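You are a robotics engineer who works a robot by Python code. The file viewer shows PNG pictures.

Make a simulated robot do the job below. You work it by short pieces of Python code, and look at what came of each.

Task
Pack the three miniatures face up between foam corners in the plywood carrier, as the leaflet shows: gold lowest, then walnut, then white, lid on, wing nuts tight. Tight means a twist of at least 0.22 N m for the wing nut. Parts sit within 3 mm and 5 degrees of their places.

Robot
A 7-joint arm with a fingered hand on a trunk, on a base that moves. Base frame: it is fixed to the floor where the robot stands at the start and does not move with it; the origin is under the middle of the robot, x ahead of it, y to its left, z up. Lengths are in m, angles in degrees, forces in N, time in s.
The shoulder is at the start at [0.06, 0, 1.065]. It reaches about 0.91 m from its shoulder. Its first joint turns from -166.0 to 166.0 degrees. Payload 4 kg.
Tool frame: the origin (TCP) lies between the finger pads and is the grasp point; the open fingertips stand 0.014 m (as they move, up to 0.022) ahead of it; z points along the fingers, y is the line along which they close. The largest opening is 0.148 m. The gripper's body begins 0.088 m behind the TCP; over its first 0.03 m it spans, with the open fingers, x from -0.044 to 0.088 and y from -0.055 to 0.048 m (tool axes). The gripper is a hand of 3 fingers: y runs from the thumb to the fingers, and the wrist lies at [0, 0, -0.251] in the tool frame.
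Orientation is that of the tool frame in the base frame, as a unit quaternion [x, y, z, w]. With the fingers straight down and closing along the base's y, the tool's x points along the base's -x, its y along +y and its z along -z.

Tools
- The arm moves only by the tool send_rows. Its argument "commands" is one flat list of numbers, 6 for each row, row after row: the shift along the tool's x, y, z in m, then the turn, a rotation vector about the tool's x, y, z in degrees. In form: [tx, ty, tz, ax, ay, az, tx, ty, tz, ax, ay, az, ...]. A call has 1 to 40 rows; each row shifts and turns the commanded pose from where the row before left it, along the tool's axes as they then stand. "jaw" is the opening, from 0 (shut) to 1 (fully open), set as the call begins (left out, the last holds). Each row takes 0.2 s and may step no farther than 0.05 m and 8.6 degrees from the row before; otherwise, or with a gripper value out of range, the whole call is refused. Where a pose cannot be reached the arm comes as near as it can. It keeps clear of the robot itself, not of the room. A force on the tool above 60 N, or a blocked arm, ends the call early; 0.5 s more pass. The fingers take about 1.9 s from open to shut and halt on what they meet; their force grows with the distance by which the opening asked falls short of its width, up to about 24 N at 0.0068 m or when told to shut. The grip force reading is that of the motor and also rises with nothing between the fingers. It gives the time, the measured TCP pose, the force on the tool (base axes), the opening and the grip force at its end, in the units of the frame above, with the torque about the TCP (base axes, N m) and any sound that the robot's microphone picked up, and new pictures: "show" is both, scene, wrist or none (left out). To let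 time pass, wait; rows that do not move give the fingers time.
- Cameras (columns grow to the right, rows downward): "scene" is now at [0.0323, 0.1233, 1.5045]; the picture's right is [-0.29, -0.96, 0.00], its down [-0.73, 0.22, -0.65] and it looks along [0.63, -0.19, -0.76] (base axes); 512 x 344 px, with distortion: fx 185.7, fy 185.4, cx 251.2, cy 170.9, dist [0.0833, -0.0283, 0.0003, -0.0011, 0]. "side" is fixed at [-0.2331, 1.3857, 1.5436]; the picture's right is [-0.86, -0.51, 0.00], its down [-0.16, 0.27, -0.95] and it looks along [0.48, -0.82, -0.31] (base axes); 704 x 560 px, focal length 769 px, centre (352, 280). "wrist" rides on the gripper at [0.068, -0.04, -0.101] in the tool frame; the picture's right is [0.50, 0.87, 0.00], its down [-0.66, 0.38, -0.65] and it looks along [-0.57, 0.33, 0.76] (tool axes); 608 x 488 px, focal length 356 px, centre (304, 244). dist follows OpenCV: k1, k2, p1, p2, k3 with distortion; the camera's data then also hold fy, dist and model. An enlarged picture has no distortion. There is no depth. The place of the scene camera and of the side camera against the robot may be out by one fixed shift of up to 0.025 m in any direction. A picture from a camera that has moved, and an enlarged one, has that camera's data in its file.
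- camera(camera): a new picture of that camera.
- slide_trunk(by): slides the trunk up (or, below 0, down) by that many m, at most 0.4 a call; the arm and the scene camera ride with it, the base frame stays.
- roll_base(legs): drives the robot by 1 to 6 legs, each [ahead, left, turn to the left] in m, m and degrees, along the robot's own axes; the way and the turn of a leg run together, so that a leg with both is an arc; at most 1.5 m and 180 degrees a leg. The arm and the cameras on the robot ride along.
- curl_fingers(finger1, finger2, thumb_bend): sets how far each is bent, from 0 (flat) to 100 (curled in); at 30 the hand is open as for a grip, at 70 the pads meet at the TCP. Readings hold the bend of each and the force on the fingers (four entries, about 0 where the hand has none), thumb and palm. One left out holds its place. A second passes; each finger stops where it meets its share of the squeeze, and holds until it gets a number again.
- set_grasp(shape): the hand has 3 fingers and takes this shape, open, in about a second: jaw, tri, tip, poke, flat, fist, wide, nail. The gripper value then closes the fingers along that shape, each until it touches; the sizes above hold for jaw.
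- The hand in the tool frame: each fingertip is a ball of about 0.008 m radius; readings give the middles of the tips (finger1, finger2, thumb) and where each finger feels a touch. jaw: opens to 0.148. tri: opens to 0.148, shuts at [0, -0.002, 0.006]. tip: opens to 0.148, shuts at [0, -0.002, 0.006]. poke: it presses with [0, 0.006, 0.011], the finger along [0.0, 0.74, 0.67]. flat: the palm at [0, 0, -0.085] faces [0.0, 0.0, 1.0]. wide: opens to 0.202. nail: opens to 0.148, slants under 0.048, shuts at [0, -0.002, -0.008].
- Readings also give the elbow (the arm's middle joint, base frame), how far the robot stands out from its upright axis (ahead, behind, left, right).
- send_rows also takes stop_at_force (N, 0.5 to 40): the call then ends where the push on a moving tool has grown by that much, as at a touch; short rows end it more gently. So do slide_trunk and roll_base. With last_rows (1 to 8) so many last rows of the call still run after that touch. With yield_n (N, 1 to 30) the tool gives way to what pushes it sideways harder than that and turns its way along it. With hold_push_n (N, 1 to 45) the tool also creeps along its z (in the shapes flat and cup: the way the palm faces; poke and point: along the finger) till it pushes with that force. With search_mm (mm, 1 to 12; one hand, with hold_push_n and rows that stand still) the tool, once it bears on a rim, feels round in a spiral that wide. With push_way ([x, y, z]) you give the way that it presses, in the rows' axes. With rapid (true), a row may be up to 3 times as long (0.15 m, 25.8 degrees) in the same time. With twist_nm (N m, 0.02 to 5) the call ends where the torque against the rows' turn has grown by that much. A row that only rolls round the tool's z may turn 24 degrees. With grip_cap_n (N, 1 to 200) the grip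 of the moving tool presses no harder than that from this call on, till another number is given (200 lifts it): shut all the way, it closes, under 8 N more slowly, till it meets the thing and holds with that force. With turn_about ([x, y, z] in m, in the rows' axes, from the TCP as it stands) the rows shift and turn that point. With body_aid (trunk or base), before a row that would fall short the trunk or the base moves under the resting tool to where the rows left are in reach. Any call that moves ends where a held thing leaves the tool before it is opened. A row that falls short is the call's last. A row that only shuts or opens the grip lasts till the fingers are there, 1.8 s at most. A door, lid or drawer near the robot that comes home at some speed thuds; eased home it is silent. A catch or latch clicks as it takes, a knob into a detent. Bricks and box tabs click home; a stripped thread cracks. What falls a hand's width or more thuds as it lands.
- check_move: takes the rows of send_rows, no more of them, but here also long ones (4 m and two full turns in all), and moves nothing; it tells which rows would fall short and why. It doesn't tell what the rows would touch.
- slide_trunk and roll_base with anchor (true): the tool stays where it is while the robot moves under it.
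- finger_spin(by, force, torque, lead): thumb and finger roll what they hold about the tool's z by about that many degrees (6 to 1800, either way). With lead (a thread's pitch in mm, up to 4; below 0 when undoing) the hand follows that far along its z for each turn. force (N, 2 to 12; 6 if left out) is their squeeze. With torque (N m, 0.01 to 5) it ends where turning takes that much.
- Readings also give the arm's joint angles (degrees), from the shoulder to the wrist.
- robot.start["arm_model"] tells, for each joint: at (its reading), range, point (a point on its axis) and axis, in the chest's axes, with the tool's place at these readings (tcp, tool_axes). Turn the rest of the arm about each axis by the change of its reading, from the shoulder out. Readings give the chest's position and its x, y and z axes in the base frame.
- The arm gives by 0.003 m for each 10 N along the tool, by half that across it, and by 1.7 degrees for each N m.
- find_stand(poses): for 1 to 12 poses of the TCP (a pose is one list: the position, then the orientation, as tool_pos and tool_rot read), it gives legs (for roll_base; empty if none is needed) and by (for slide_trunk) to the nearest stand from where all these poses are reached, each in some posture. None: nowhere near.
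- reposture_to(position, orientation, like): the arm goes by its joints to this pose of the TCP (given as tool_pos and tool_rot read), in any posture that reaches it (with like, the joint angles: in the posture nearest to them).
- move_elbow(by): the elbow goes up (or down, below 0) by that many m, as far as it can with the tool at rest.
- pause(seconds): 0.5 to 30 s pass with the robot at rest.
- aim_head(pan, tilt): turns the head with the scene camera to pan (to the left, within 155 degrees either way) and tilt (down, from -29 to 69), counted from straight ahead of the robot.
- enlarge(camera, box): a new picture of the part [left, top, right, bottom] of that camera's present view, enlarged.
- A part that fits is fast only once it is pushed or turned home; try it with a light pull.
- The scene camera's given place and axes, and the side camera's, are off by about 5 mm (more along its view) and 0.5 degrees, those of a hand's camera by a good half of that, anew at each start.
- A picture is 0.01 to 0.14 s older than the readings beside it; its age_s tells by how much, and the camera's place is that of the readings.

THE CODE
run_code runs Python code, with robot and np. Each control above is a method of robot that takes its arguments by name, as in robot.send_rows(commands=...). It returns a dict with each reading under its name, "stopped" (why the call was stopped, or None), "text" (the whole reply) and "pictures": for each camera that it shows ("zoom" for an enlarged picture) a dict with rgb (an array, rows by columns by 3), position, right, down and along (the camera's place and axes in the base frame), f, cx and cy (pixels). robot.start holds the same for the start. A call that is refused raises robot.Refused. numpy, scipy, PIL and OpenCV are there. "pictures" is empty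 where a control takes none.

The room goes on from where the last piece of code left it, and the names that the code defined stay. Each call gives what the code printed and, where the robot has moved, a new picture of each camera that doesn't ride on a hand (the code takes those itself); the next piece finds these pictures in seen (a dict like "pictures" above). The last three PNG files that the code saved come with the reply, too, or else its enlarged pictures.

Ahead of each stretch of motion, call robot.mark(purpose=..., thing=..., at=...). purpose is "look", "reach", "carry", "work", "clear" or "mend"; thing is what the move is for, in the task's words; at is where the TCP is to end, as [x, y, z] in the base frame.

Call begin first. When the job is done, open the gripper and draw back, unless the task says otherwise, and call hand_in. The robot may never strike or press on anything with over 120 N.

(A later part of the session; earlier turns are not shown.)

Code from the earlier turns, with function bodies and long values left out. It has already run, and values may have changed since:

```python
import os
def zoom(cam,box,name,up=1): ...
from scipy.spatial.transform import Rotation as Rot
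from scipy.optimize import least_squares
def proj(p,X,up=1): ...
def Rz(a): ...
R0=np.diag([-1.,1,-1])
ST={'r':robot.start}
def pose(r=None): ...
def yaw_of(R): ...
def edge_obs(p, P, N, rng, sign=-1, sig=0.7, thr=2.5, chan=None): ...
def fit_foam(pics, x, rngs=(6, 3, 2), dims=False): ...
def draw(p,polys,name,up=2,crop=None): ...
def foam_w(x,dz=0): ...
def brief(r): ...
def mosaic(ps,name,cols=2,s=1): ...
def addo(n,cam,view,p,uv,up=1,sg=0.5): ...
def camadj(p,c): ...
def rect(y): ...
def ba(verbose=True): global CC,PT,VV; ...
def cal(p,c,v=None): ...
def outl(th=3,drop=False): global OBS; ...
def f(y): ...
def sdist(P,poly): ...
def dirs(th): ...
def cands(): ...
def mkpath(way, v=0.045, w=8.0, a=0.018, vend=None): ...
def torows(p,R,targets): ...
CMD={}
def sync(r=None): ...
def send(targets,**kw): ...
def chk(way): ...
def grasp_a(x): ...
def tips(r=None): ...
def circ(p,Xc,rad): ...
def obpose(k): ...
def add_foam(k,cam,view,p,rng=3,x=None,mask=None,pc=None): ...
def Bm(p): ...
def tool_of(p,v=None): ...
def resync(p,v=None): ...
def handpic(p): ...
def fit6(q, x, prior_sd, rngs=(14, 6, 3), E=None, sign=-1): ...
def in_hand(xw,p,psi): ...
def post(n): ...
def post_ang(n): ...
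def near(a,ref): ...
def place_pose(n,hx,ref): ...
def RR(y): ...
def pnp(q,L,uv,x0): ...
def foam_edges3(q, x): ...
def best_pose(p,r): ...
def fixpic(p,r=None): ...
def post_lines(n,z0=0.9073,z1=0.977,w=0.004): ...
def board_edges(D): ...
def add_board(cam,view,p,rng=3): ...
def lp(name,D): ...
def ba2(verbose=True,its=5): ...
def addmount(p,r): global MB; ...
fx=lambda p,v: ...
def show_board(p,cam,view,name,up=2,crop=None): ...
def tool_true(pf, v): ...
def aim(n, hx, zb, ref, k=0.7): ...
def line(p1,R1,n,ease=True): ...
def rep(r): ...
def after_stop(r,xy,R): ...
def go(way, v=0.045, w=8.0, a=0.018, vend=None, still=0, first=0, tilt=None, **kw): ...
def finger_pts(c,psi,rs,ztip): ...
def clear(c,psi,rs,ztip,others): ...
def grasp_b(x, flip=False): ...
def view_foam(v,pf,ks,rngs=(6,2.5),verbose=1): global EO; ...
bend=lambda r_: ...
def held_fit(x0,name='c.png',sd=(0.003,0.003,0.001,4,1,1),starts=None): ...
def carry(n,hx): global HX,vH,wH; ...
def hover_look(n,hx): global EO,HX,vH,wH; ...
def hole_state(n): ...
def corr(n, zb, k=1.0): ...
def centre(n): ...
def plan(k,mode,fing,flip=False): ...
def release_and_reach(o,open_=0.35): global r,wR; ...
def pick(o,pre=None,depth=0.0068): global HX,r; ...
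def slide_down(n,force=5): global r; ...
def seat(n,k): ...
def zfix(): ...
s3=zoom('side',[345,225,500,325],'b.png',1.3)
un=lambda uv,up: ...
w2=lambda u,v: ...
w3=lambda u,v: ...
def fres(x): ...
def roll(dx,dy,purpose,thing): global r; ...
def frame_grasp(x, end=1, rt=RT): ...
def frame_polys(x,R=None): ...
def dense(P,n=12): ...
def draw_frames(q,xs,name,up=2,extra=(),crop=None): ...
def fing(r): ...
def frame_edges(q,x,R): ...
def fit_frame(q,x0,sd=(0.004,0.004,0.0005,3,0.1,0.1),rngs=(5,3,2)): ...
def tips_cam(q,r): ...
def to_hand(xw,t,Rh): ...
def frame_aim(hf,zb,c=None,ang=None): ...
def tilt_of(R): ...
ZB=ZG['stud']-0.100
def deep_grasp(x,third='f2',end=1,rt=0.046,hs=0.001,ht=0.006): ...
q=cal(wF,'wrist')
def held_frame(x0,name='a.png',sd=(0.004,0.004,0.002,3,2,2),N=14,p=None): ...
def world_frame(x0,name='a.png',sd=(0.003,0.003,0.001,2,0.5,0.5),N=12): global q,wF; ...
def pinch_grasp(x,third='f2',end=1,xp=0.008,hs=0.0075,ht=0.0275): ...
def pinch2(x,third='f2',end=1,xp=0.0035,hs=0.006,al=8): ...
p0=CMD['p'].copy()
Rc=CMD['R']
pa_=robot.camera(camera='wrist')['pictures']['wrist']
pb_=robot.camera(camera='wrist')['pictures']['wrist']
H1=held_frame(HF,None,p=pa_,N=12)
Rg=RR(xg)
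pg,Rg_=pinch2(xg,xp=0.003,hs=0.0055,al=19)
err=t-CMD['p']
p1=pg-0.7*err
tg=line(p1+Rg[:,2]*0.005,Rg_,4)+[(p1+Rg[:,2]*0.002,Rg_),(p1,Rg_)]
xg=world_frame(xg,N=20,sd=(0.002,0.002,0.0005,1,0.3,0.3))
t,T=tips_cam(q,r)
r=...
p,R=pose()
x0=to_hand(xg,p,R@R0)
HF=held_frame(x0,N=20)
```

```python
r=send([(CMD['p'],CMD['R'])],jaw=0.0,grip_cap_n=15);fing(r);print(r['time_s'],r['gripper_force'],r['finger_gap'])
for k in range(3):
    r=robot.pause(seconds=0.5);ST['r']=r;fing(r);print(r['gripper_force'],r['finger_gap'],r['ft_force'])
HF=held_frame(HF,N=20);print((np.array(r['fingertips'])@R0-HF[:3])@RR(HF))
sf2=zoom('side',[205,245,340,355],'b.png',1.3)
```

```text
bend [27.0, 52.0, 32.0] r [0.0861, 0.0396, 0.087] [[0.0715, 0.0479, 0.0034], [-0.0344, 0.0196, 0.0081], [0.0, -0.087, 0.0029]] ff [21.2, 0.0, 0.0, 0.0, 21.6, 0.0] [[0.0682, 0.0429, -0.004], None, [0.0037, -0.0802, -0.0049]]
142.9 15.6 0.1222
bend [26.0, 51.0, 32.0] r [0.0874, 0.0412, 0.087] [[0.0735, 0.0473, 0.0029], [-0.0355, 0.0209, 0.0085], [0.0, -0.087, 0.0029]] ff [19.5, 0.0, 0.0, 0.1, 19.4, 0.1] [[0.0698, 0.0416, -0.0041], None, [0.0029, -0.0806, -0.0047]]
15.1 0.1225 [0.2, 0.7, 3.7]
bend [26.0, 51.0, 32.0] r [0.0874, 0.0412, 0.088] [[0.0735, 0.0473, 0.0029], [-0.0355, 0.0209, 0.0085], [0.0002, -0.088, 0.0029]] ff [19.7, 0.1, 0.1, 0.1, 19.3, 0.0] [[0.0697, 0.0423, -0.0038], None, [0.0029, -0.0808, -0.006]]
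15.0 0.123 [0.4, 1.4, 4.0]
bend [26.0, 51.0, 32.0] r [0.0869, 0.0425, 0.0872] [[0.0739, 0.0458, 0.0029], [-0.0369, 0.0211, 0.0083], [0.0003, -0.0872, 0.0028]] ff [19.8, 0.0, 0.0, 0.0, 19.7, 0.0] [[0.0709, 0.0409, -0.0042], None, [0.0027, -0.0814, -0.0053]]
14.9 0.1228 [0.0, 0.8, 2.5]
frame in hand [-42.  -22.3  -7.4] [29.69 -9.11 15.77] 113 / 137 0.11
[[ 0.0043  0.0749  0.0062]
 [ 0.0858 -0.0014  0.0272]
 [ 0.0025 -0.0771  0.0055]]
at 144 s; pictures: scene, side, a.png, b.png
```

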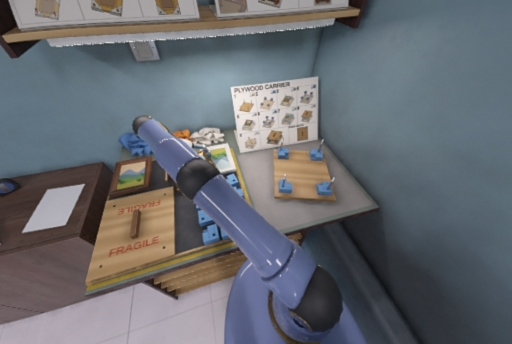

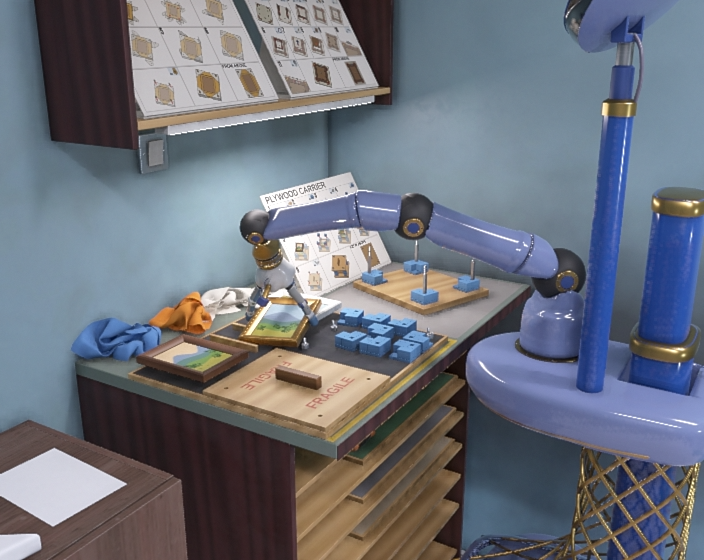

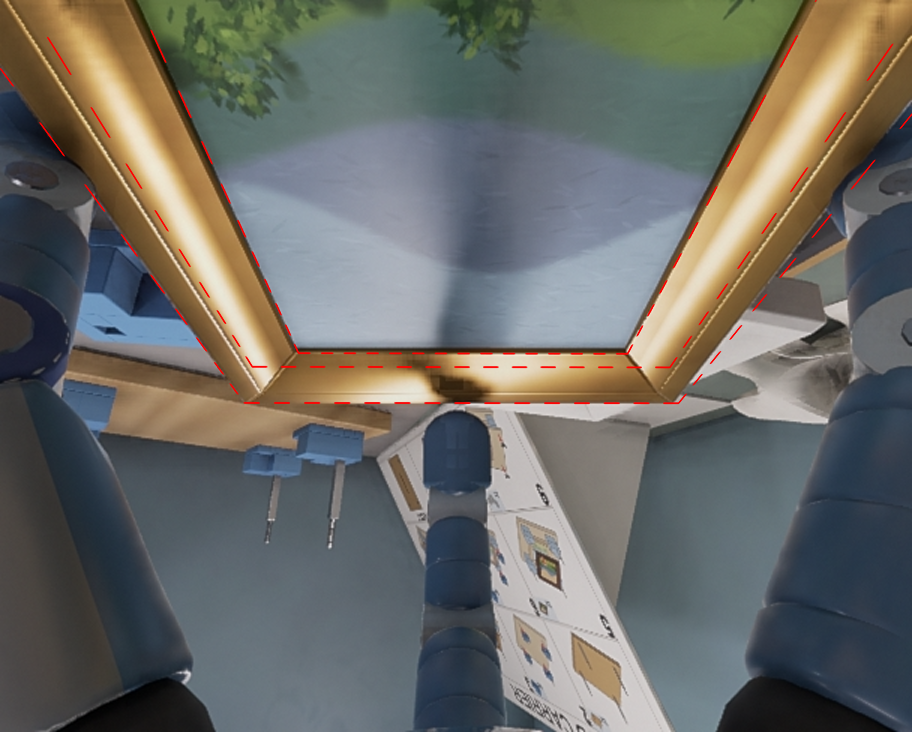

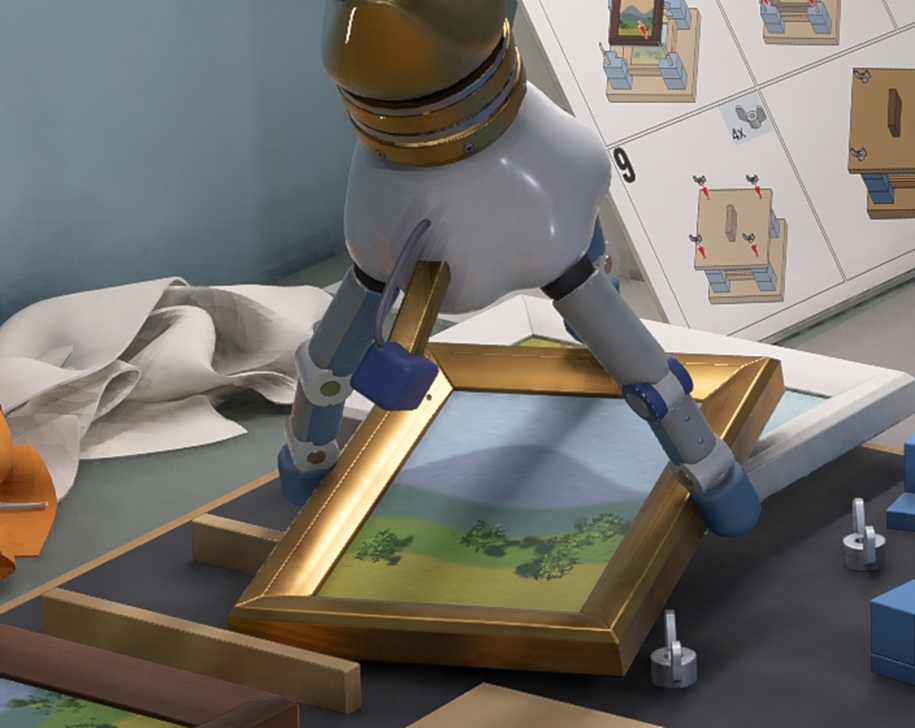

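```python
robot.mark(purpose='carry',thing='gold miniature',at=[0.65,-0.404,0.92])
p0=CMD['p'].copy();Rc=CMD['R']
r=send([(p0+np.array([0,0.0,1])*z,Rc) for z in (0.003,0.007,0.011,0.014)]);rep(r);fing(r)
pa_=robot.camera(camera='wrist')['pictures']['wrist']
r=robot.pause(seconds=1.0);ST['r']=r;rep(r);fing(r)
pb_=robot.camera(camera='wrist')['pictures']['wrist']
H1=held_frame(HF,None,p=pa_,N=12);H2=held_frame(H1,'a.png',p=pb_,N=8)
sf2=zoom('side',[205,245,340,355],'b.png',1.3)
```

```text
t 145.8 stop None p [0.7475 0.0308 0.9612] err [-0.5 -1.5 -0.1] rot [-0.14 -0.26 -0.12] F [0.1, 0.3, -2.4] T [-0.05, -0.01, 0.0] gap 0.1236 ff [19.3, 0.1, 0.0, 0.1, 18.8, 0.0]
bend [25.0, 51.0, 32.0] r [0.0873, 0.0425, 0.0877] [[0.0754, 0.0441, 0.0033], [-0.0369, 0.0211, 0.0083], [-0.0004, -0.0877, 0.0041]] ff [19.3, 0.1, 0.0, 0.1, 18.8, 0.0] [[0.0719, 0.04, -0.0041], None, [0.0034, -0.0812, -0.004]]
t 146.8 stop None p [0.7476 0.031  0.9612] err [-0.4 -1.3 -0.1] rot [-0.05 -0.32 -0.  ] F [-0.6, -0.3, -3.0] T [-0.08, -0.03, 0.0] gap 0.1231 ff [19.2, 0.1, 0.0, 0.1, 18.7, 0.0]
bend [26.0, 51.0, 32.0] r [0.0873, 0.0425, 0.0877] [[0.0754, 0.0441, 0.0033], [-0.0369, 0.0211, 0.0083], [-0.0004, -0.0877, 0.0041]] ff [19.2, 0.1, 0.0, 0.1, 18.7, 0.0] [[0.0721, 0.0398, -0.0042], None, [0.0037, -0.0816, -0.0046]]
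frame in hand [-42.9 -23.7  -7.7] [ 30.12 -10.08  17.25] 117 / 137 0.1
frame in hand [-42.8 -23.8  -7.7] [ 30.16 -10.03  17.15] 114 / 135 0.16
at 147 s; pictures: scene, side, a.png, b.png
```

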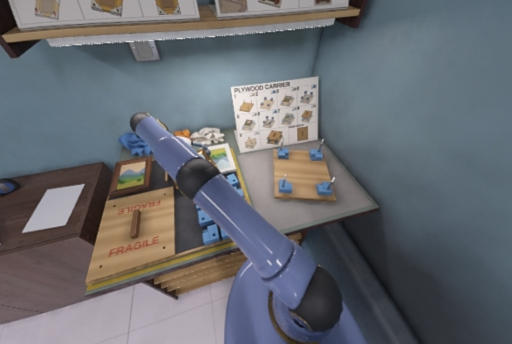

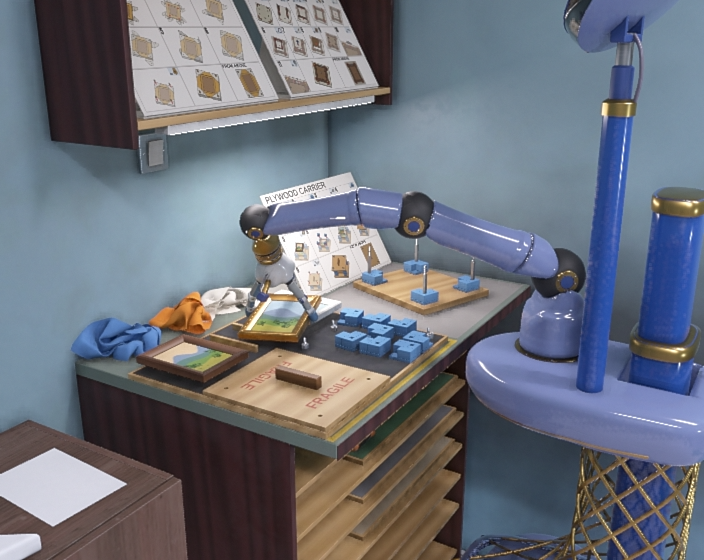

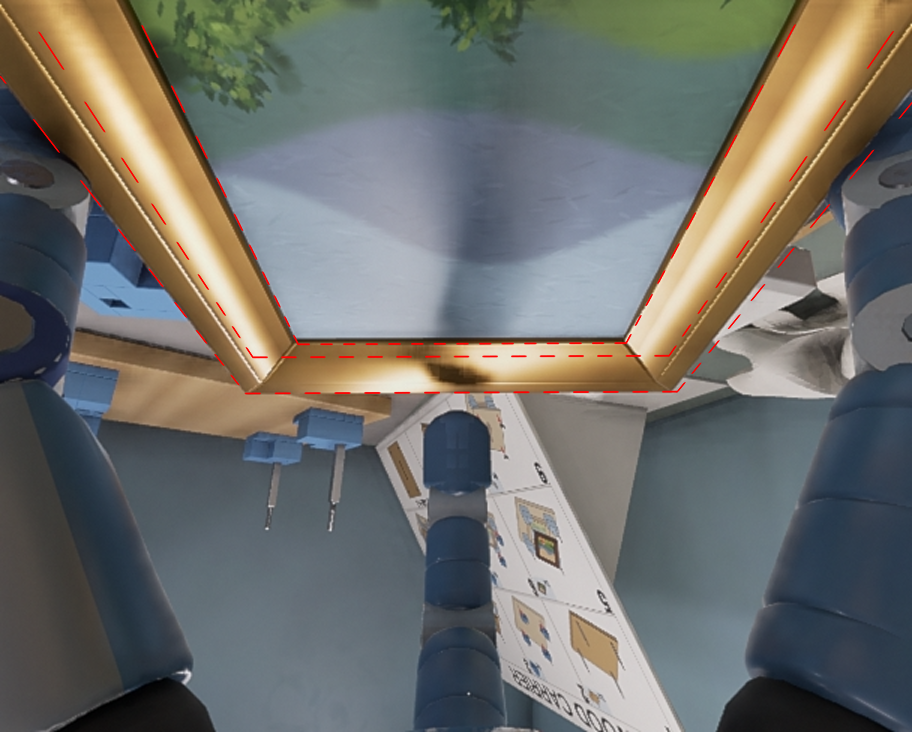

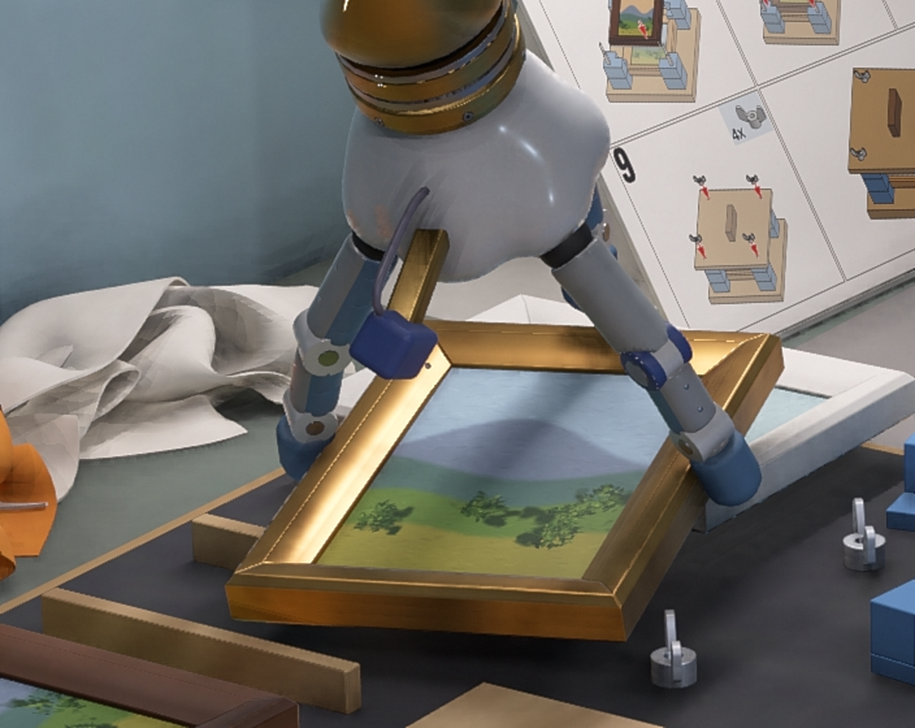

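```python
HF=H2
def obj_now(hx): Rh=CMD['R']@R0;return CMD['p']+Rh@hx[:3],Rh@RR(hx)
def go_obj(way,hx,v=0.04,w=7.0,a=0.012,vend=None,still=0,lev=(0.1,0.5),dry=False,**kw):
    c,Ro=obj_now(hx);y0=near(np.degrees(np.arctan2(Ro[1,0],Ro[0,0])),way[0][3]);t0=Rot.from_matrix(Rz(-y0)@Ro).as_rotvec()
    tg=mkpath([(*c,y0)]+list(way),v,w,a,vend);n=len(tg);k=np.clip((np.arange(1,n+1)/n-lev[0])/(lev[1]-lev[0]),0,1);k=k*k*(3-2*k);out=[]
    for (q_,y),kk in zip(tg,k):
        Rh=Rz(y)@Rot.from_rotvec(t0*(1-kk)).as_matrix()@RR(hx).T;out.append((q_-Rh@hx[:3],Rh@R0))
    out+=[out[-1]]*still
    txt=robot.check_move(commands=torows(CMD['p'],CMD['R'],out[:40]))['text']
    if dry or not txt.startswith('every row'): print(n,txt);return None
    r=send(out,**kw);rep(r);return r
car=obpose('car');c,Ro=obj_now(HF);y0=np.degrees(np.arctan2(Ro[1,0],Ro[0,0]));print(c,y0,car)
robot.mark(purpose='carry',thing='gold miniature',at=[0.648,-0.403,0.93])
r=go_obj([(c[0]-0.01,c[1],0.975,y0,0.03),(0.66,-0.13,1.03,y0+30,0.06),(car[0],car[1],1.03,car[3],0.014),(car[0],car[1],ZB+0.025+0.008,car[3])],HF,vend=0.005)
fing(r)
HF=held_frame(HF,N=12)
sP=zoom('side',[345,235,500,330],'b.png',1.6)
```

```text
[0.7372 0.0691 0.9299] -74.28708072298139 [  0.6073  -0.3883   1.0004 -20.439 ]
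t 152.3 stop None p [ 0.6488 -0.4052  0.9557] err [ 1.2 -0.8 -1.6] rot [ 0.03 -0.29 -0.27] F [0.3, -0.2, -1.9] T [-0.02, -0.04, 0.01] gap 0.123 ff [19.4, 0.0, 0.0, 0.0, 19.0, 0.1]
bend [26.0, 51.0, 32.0] r [0.0866, 0.0425, 0.0877] [[0.0749, 0.0435, 0.0028], [-0.0369, 0.0211, 0.0083], [-0.0004, -0.0877, 0.0041]] ff [19.4, 0.0, 0.0, 0.0, 19.0, 0.1] [[0.0716, 0.0403, -0.0031], None, [0.0027, -0.082, -0.0038]]
frame in hand [-43.  -24.1  -8.4] [30.05 -9.19 16.26] 110 / 135 0.23
at 152 s; pictures: scene, side, a.png, b.png
```

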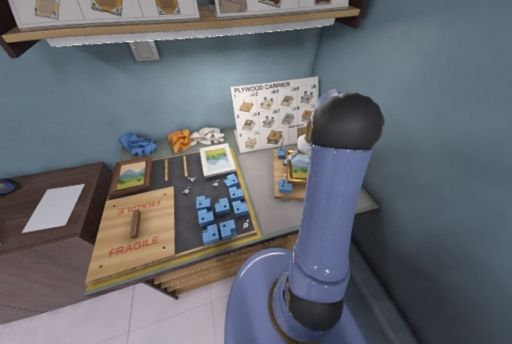

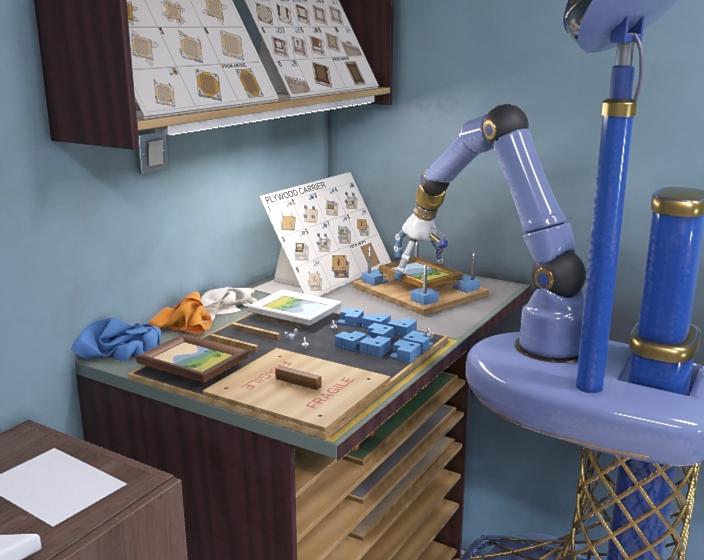

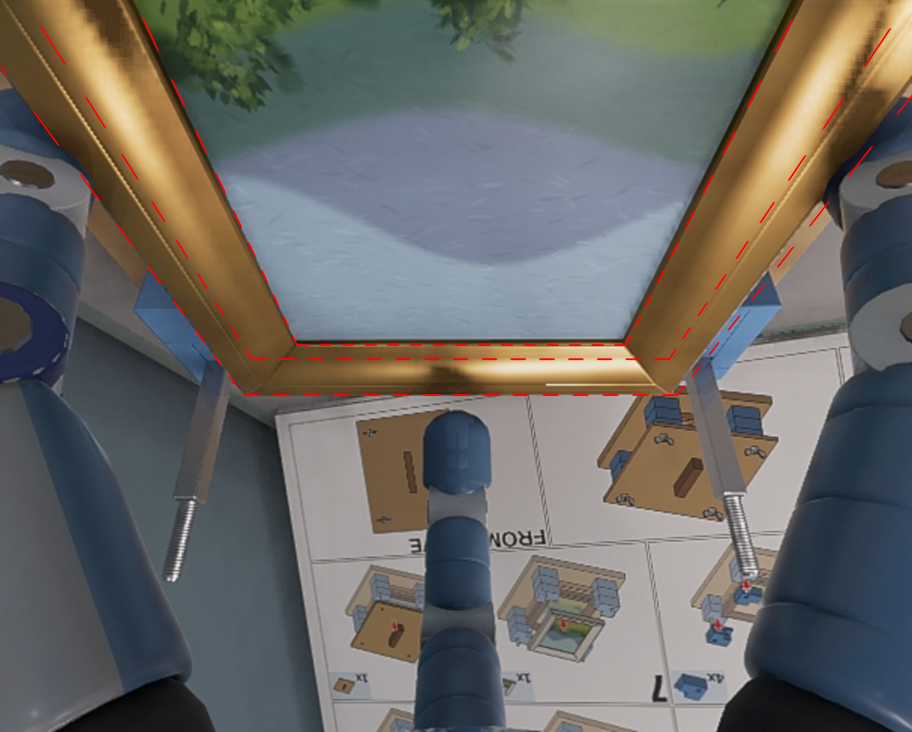

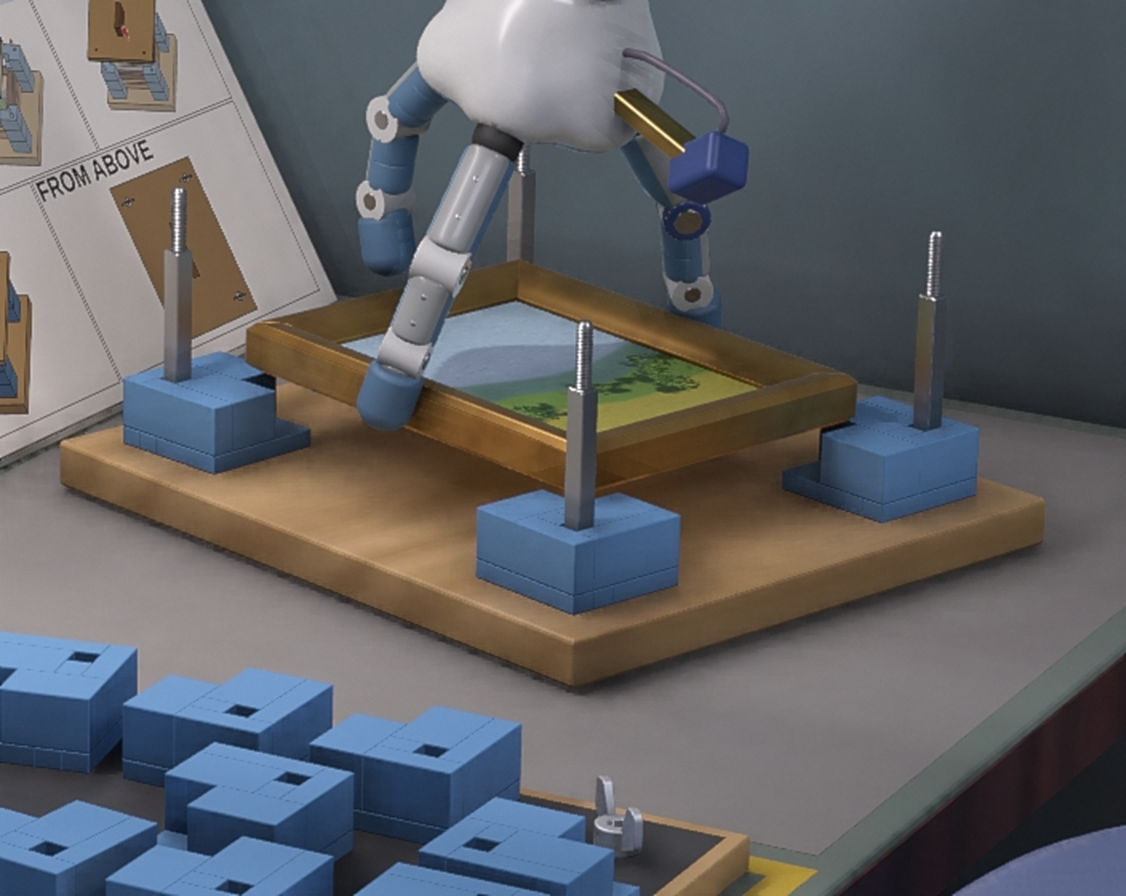

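```python
wz=fixpic(robot.enlarge(camera='wrist',box=[80,110,540,420])['pictures']['zoom'])
sA=zoom('side',[360,255,425,305],'x.png');sB=zoom('side',[425,255,490,305],'x.png');os.remove('x.png')
t,R=best_pose(wz,ST['r']);Rh=R@R0;cF=t+Rh@HF[:3];RF=Rh@RR(HF);print(cF,Rot.from_matrix(RF@Rz(-car[3])).as_rotvec(degrees=True))
def posts_l(): x=obpose('car');return sum([post_lines(n,ZB,x[2]-0.024) for n in ('NL','FL','FR','NR')],[])
def foam_l(layer): return [foam_w(np.r_[post(n)[:2],ZB+0.025*layer,post_ang(n)]) for n in ('NL','FL','FR','NR')]
far=lambda L:[l for l in L if l[:,0].min()>0.62]
draw_frames(cal(wz,'wrist'),[(cF,RF)],'a.png',2,far(posts_l()+foam_l(1)))
draw_frames(cal(sA,'side','side0'),[(cF,RF)],'b.png',1.3,posts_l()+foam_l(1))
draw_frames(cal(sB,'side','side0'),[(cF,RF)],'c.png',1.3,posts_l()+foam_l(1))
```

```text
[ 0.6085 -0.3891  0.9309] [-0.1676 -1.4909 -0.2822]
at 152 s; pictures: a.png, b.png, c.png
```

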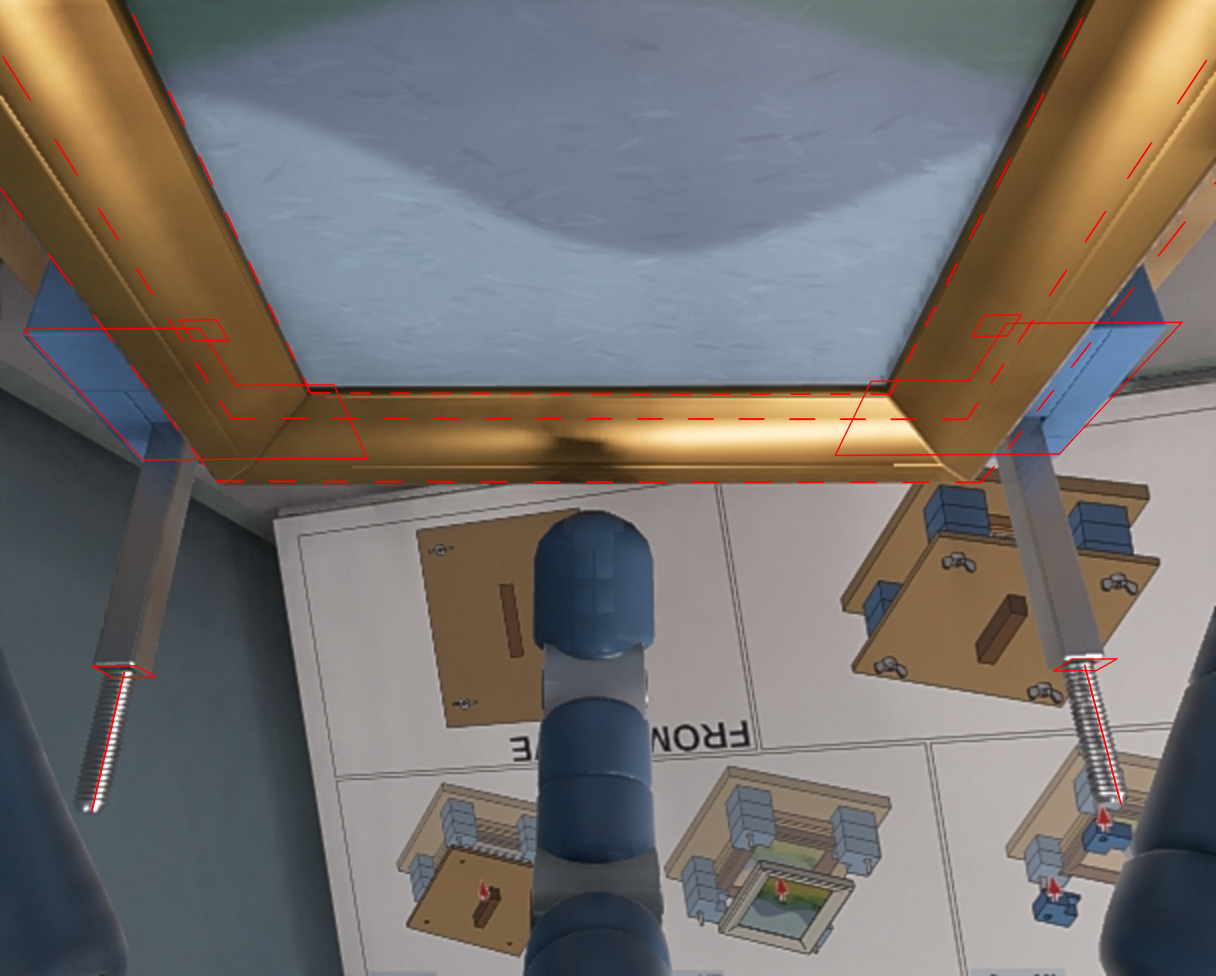

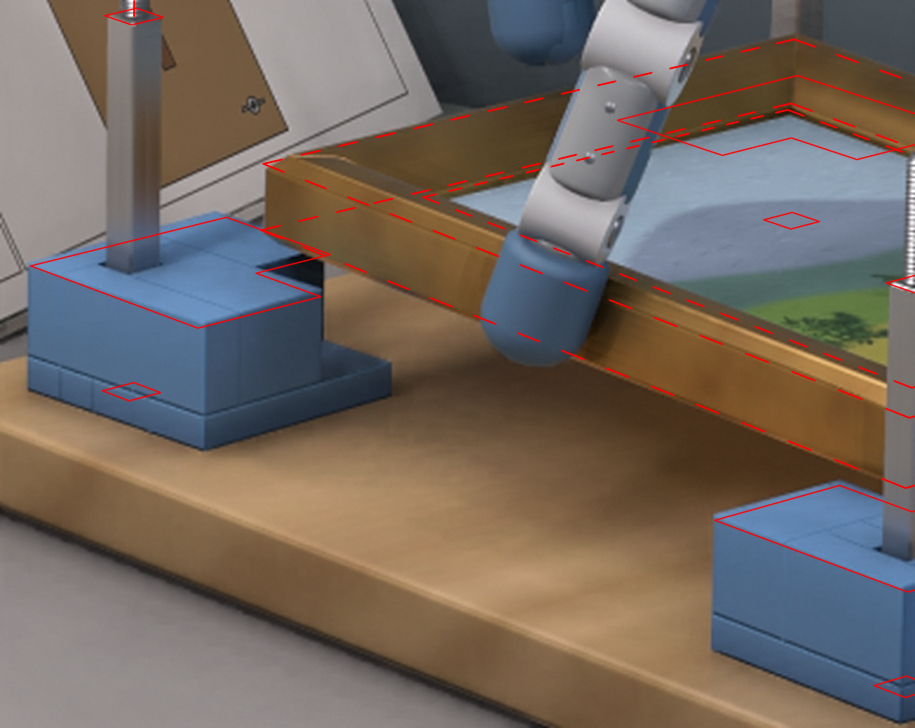

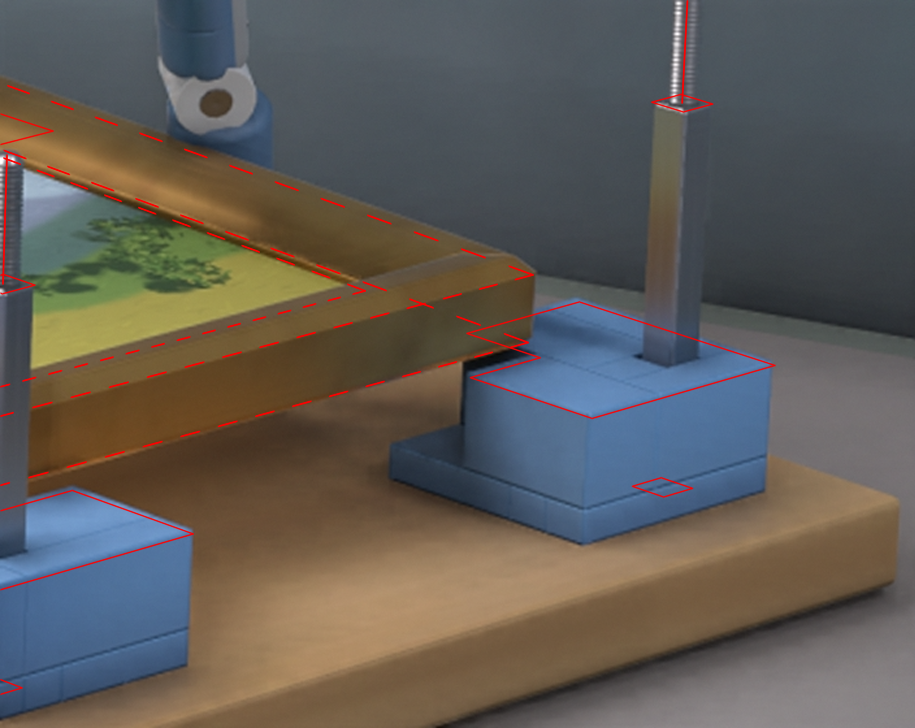

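```python
def fit_placed(n,layer,qs,x0=None,sd=(0.0005,0.0005,0.0004,4,0.05,0.05)):
    x0=np.r_[post(n)[:2],ZB+0.025*layer+0.0005,post_ang(n),0,0] if x0 is None else x0;best=None
    for da in (-3,0,3):
        x=x0+[0,0,0,da,0,0]
        for rng in (6,3,2):
            O=[]
            for q_ in qs:
                E=foam_edges3(q_,x);E=np.r_[E[:56],E[72:]];R=RR(x);O.append((q_,E)+edge_obs(q_,E[:,:3]@R.T+x[:3],E[:,3:]@R.T,rng,sign=0,sig=0.9,thr=3))
            def f(y):
                R=Rz(y[3]);return np.r_[np.concatenate([((proj(q_,E[:,:3]@R.T+y[:3])-qq)*nn).sum(1)[ok] for q_,E,qq,nn,ok in O])/0.6,(y[:4]-x0[:4])/np.array(sd[:4])]
            s=least_squares(f,x[:4],loss='cauchy',f_scale=1.0,x_scale=[1e-3]*3+[1]);x[:4]=s.x
        sc=(np.abs(s.fun[:-4])<1.2).sum()
        if best is None or sc>best[0]: best=(sc,x.copy())
    x=best[1];print(n,'off mm',np.round((x[:3]-np.r_[post(n)[:2],ZB+0.025*layer])*1000,2),'ang %.1f'%(x[3]-post_ang(n)),best[0]);return x
qs=[cal(sA,'side','side0'),cal(sB,'side','side0')];PL={}
PL['FL']=fit_placed('FL',1,[qs[0],cal(wz,'wrist')]);PL['NL']=fit_placed('NL',1,[cal(sP,'side','side0')]);PL['NR']=fit_placed('NR',1,[qs[1]]);PL['FR']=fit_placed('FR',1,[cal(s3,'side','side0'),cal(wz,'wrist')])
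def pocket(PL):
    car=obpose('car')
    for n,x in PL.items():
        P=(foam_w(x)[2:5]-car[:3])@Rz(car[3]);print(n,np.round(P[:,:2]*1000,1).tolist())
pocket(PL)
draw(cal(sP,'side','side0'),[foam_w(x[:4]) for x in PL.values()],'a.png',1.6,(60,300,1100,700))
```

```text
FL off mm [ 1.62 -0.93  0.1 ] ang 3.2 64
NL off mm [1.3  0.14 0.69] ang -0.4 49
NR off mm [0.44 0.11 0.46] ang -0.4 49
FR off mm [0.62 0.33 0.68] ang -0.3 72
FL [[74.8, 68.8], [93.8, 69.8], [94.8, 50.9]]
NL [[-90.1, 52.5], [-90.0, 71.5], [-71.0, 71.4]]
NR [[-71.5, -71.1], [-90.5, -70.9], [-90.3, -51.9]]
FR [[91.6, -51.4], [91.5, -70.4], [72.5, -70.3]]
at 152 s; pictures: a.png
```

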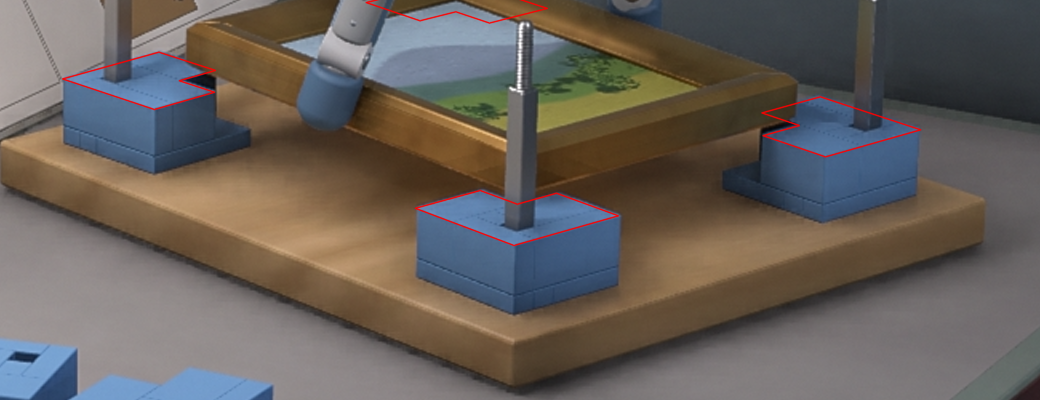

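```python
import inspect
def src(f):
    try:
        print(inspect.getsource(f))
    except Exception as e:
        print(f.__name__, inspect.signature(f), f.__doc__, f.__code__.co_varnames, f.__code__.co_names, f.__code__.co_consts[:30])
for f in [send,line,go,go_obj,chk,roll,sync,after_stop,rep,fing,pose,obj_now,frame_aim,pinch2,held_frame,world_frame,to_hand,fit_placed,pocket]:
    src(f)
```

```text
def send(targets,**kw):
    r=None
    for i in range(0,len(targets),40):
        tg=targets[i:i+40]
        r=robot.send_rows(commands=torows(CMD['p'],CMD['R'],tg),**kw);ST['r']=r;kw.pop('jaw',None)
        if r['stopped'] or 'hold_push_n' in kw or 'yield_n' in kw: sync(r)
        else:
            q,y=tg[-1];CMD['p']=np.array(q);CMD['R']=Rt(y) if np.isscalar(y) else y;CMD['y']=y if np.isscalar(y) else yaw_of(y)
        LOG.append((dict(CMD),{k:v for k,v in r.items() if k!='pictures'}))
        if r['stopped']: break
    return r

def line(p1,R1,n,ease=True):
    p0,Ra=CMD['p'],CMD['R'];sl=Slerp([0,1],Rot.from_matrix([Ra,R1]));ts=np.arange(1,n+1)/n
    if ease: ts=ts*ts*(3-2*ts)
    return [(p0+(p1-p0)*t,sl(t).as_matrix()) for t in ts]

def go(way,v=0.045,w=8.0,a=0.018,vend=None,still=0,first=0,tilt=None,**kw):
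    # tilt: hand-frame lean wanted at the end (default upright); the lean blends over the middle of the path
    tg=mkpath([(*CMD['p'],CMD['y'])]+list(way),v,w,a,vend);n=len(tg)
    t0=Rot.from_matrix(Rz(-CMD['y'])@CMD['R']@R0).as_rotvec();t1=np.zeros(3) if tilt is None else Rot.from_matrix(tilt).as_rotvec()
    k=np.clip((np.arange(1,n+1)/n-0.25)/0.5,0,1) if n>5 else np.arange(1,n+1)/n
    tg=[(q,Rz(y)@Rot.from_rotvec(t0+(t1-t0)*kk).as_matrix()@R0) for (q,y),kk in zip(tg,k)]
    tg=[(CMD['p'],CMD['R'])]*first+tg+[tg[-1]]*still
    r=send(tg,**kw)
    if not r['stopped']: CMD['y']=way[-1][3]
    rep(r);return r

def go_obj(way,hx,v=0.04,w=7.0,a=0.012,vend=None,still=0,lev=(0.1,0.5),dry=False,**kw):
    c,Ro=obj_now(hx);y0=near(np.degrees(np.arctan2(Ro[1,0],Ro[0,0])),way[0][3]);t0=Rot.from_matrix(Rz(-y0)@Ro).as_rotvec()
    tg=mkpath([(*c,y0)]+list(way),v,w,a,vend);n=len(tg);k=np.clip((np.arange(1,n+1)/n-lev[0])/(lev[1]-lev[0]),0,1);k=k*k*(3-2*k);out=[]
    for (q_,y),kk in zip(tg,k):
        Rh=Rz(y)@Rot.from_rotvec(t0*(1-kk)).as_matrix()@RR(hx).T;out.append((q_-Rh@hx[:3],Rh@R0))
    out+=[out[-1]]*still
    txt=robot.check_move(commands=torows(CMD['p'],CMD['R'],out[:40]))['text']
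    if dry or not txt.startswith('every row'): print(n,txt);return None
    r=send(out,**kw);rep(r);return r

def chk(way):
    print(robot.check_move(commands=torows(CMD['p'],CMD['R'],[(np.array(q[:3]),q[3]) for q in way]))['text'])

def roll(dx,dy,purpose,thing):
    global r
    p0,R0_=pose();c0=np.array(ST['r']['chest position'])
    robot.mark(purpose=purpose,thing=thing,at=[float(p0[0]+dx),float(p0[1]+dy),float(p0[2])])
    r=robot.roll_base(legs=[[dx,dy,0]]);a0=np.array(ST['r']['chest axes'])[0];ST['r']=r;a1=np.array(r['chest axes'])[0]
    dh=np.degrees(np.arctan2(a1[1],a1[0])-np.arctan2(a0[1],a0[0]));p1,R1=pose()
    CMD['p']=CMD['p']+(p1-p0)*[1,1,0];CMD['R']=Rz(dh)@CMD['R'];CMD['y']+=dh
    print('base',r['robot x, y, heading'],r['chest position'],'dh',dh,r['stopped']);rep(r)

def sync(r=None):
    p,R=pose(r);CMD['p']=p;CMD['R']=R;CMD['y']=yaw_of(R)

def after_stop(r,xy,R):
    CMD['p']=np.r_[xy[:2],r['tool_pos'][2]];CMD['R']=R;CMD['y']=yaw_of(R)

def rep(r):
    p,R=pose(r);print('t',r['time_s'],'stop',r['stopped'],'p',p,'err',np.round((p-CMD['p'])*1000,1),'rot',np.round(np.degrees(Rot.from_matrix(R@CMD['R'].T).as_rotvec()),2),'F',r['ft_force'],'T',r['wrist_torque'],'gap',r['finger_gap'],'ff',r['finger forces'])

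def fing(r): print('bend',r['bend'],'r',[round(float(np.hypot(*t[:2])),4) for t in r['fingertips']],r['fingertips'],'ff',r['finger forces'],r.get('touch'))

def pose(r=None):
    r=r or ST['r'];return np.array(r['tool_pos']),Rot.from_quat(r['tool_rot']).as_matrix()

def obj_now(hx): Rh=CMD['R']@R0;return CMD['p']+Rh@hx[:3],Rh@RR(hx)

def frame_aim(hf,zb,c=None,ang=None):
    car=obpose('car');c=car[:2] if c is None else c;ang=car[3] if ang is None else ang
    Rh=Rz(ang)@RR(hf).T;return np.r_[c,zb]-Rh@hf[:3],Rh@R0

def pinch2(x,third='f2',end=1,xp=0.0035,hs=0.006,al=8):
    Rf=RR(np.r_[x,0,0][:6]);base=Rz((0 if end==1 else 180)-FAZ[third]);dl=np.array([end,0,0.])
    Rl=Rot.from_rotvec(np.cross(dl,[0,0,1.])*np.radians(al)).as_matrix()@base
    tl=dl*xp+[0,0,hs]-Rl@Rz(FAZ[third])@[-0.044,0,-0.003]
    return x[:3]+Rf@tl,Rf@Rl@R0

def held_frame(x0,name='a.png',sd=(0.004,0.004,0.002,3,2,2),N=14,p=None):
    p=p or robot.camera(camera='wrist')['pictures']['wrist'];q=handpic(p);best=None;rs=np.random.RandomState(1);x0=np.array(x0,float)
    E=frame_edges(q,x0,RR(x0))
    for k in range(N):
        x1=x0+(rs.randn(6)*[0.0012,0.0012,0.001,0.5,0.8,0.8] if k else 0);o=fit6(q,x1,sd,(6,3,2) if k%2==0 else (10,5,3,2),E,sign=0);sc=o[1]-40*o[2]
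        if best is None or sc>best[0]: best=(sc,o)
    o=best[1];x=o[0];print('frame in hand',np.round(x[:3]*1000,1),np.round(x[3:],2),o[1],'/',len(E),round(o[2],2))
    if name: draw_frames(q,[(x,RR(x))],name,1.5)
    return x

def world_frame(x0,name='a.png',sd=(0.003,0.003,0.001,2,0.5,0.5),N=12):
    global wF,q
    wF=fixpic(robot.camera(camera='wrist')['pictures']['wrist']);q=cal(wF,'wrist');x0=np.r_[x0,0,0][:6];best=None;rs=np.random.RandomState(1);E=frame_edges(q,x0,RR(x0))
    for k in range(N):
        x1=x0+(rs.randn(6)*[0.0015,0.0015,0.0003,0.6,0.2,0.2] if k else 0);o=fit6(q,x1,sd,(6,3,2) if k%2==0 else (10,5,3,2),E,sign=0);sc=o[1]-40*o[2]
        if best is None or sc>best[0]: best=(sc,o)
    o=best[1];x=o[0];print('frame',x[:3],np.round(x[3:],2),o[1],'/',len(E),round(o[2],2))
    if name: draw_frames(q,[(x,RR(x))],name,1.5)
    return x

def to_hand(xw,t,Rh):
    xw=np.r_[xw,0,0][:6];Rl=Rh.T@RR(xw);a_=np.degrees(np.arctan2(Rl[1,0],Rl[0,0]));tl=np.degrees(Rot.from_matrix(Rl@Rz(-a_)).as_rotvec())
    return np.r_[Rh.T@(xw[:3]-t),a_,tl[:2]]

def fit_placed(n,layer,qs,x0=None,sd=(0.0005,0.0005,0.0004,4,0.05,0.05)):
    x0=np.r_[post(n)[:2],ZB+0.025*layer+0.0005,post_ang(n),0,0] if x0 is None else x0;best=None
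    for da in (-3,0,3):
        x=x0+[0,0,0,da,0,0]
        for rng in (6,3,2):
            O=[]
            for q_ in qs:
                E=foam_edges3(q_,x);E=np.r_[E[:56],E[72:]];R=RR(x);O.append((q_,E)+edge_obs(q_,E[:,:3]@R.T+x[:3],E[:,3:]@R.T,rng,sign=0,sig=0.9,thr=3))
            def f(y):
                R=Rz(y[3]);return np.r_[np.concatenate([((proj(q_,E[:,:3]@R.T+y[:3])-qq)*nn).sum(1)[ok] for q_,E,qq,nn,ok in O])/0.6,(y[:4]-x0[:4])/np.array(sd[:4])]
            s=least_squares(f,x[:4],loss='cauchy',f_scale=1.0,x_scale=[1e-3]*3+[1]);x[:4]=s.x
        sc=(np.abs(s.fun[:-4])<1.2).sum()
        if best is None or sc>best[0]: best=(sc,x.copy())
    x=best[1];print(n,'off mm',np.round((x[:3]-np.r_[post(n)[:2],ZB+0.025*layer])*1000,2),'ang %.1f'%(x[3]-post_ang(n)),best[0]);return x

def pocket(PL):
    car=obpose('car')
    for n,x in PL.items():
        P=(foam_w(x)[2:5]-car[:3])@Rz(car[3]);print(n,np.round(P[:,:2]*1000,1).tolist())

at 152 s; pictures: none, as the robot has not moved
```

```python
from PIL import Image
z=zoom('side',[345,235,500,330],'a.png',1)
p=robot.camera(camera='wrist')['pictures']['wrist'];Image.fromarray(p['rgb']).resize((1216,976)).save('b.png')
p=robot.camera(camera='scene')['pictures']['scene'];Image.fromarray(p['rgb']).resize((1024,688)).save('c.png')
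pocket(PL)
```

```text
FL [[74.8, 68.8], [93.8, 69.8], [94.8, 50.9]]
NL [[-90.1, 52.5], [-90.0, 71.5], [-71.0, 71.4]]
NR [[-71.5, -71.1], [-90.5, -70.9], [-90.3, -51.9]]
FR [[91.6, -51.4], [91.5, -70.4], [72.5, -70.3]]
at 152 s; pictures: a.png, b.png, c.png
```

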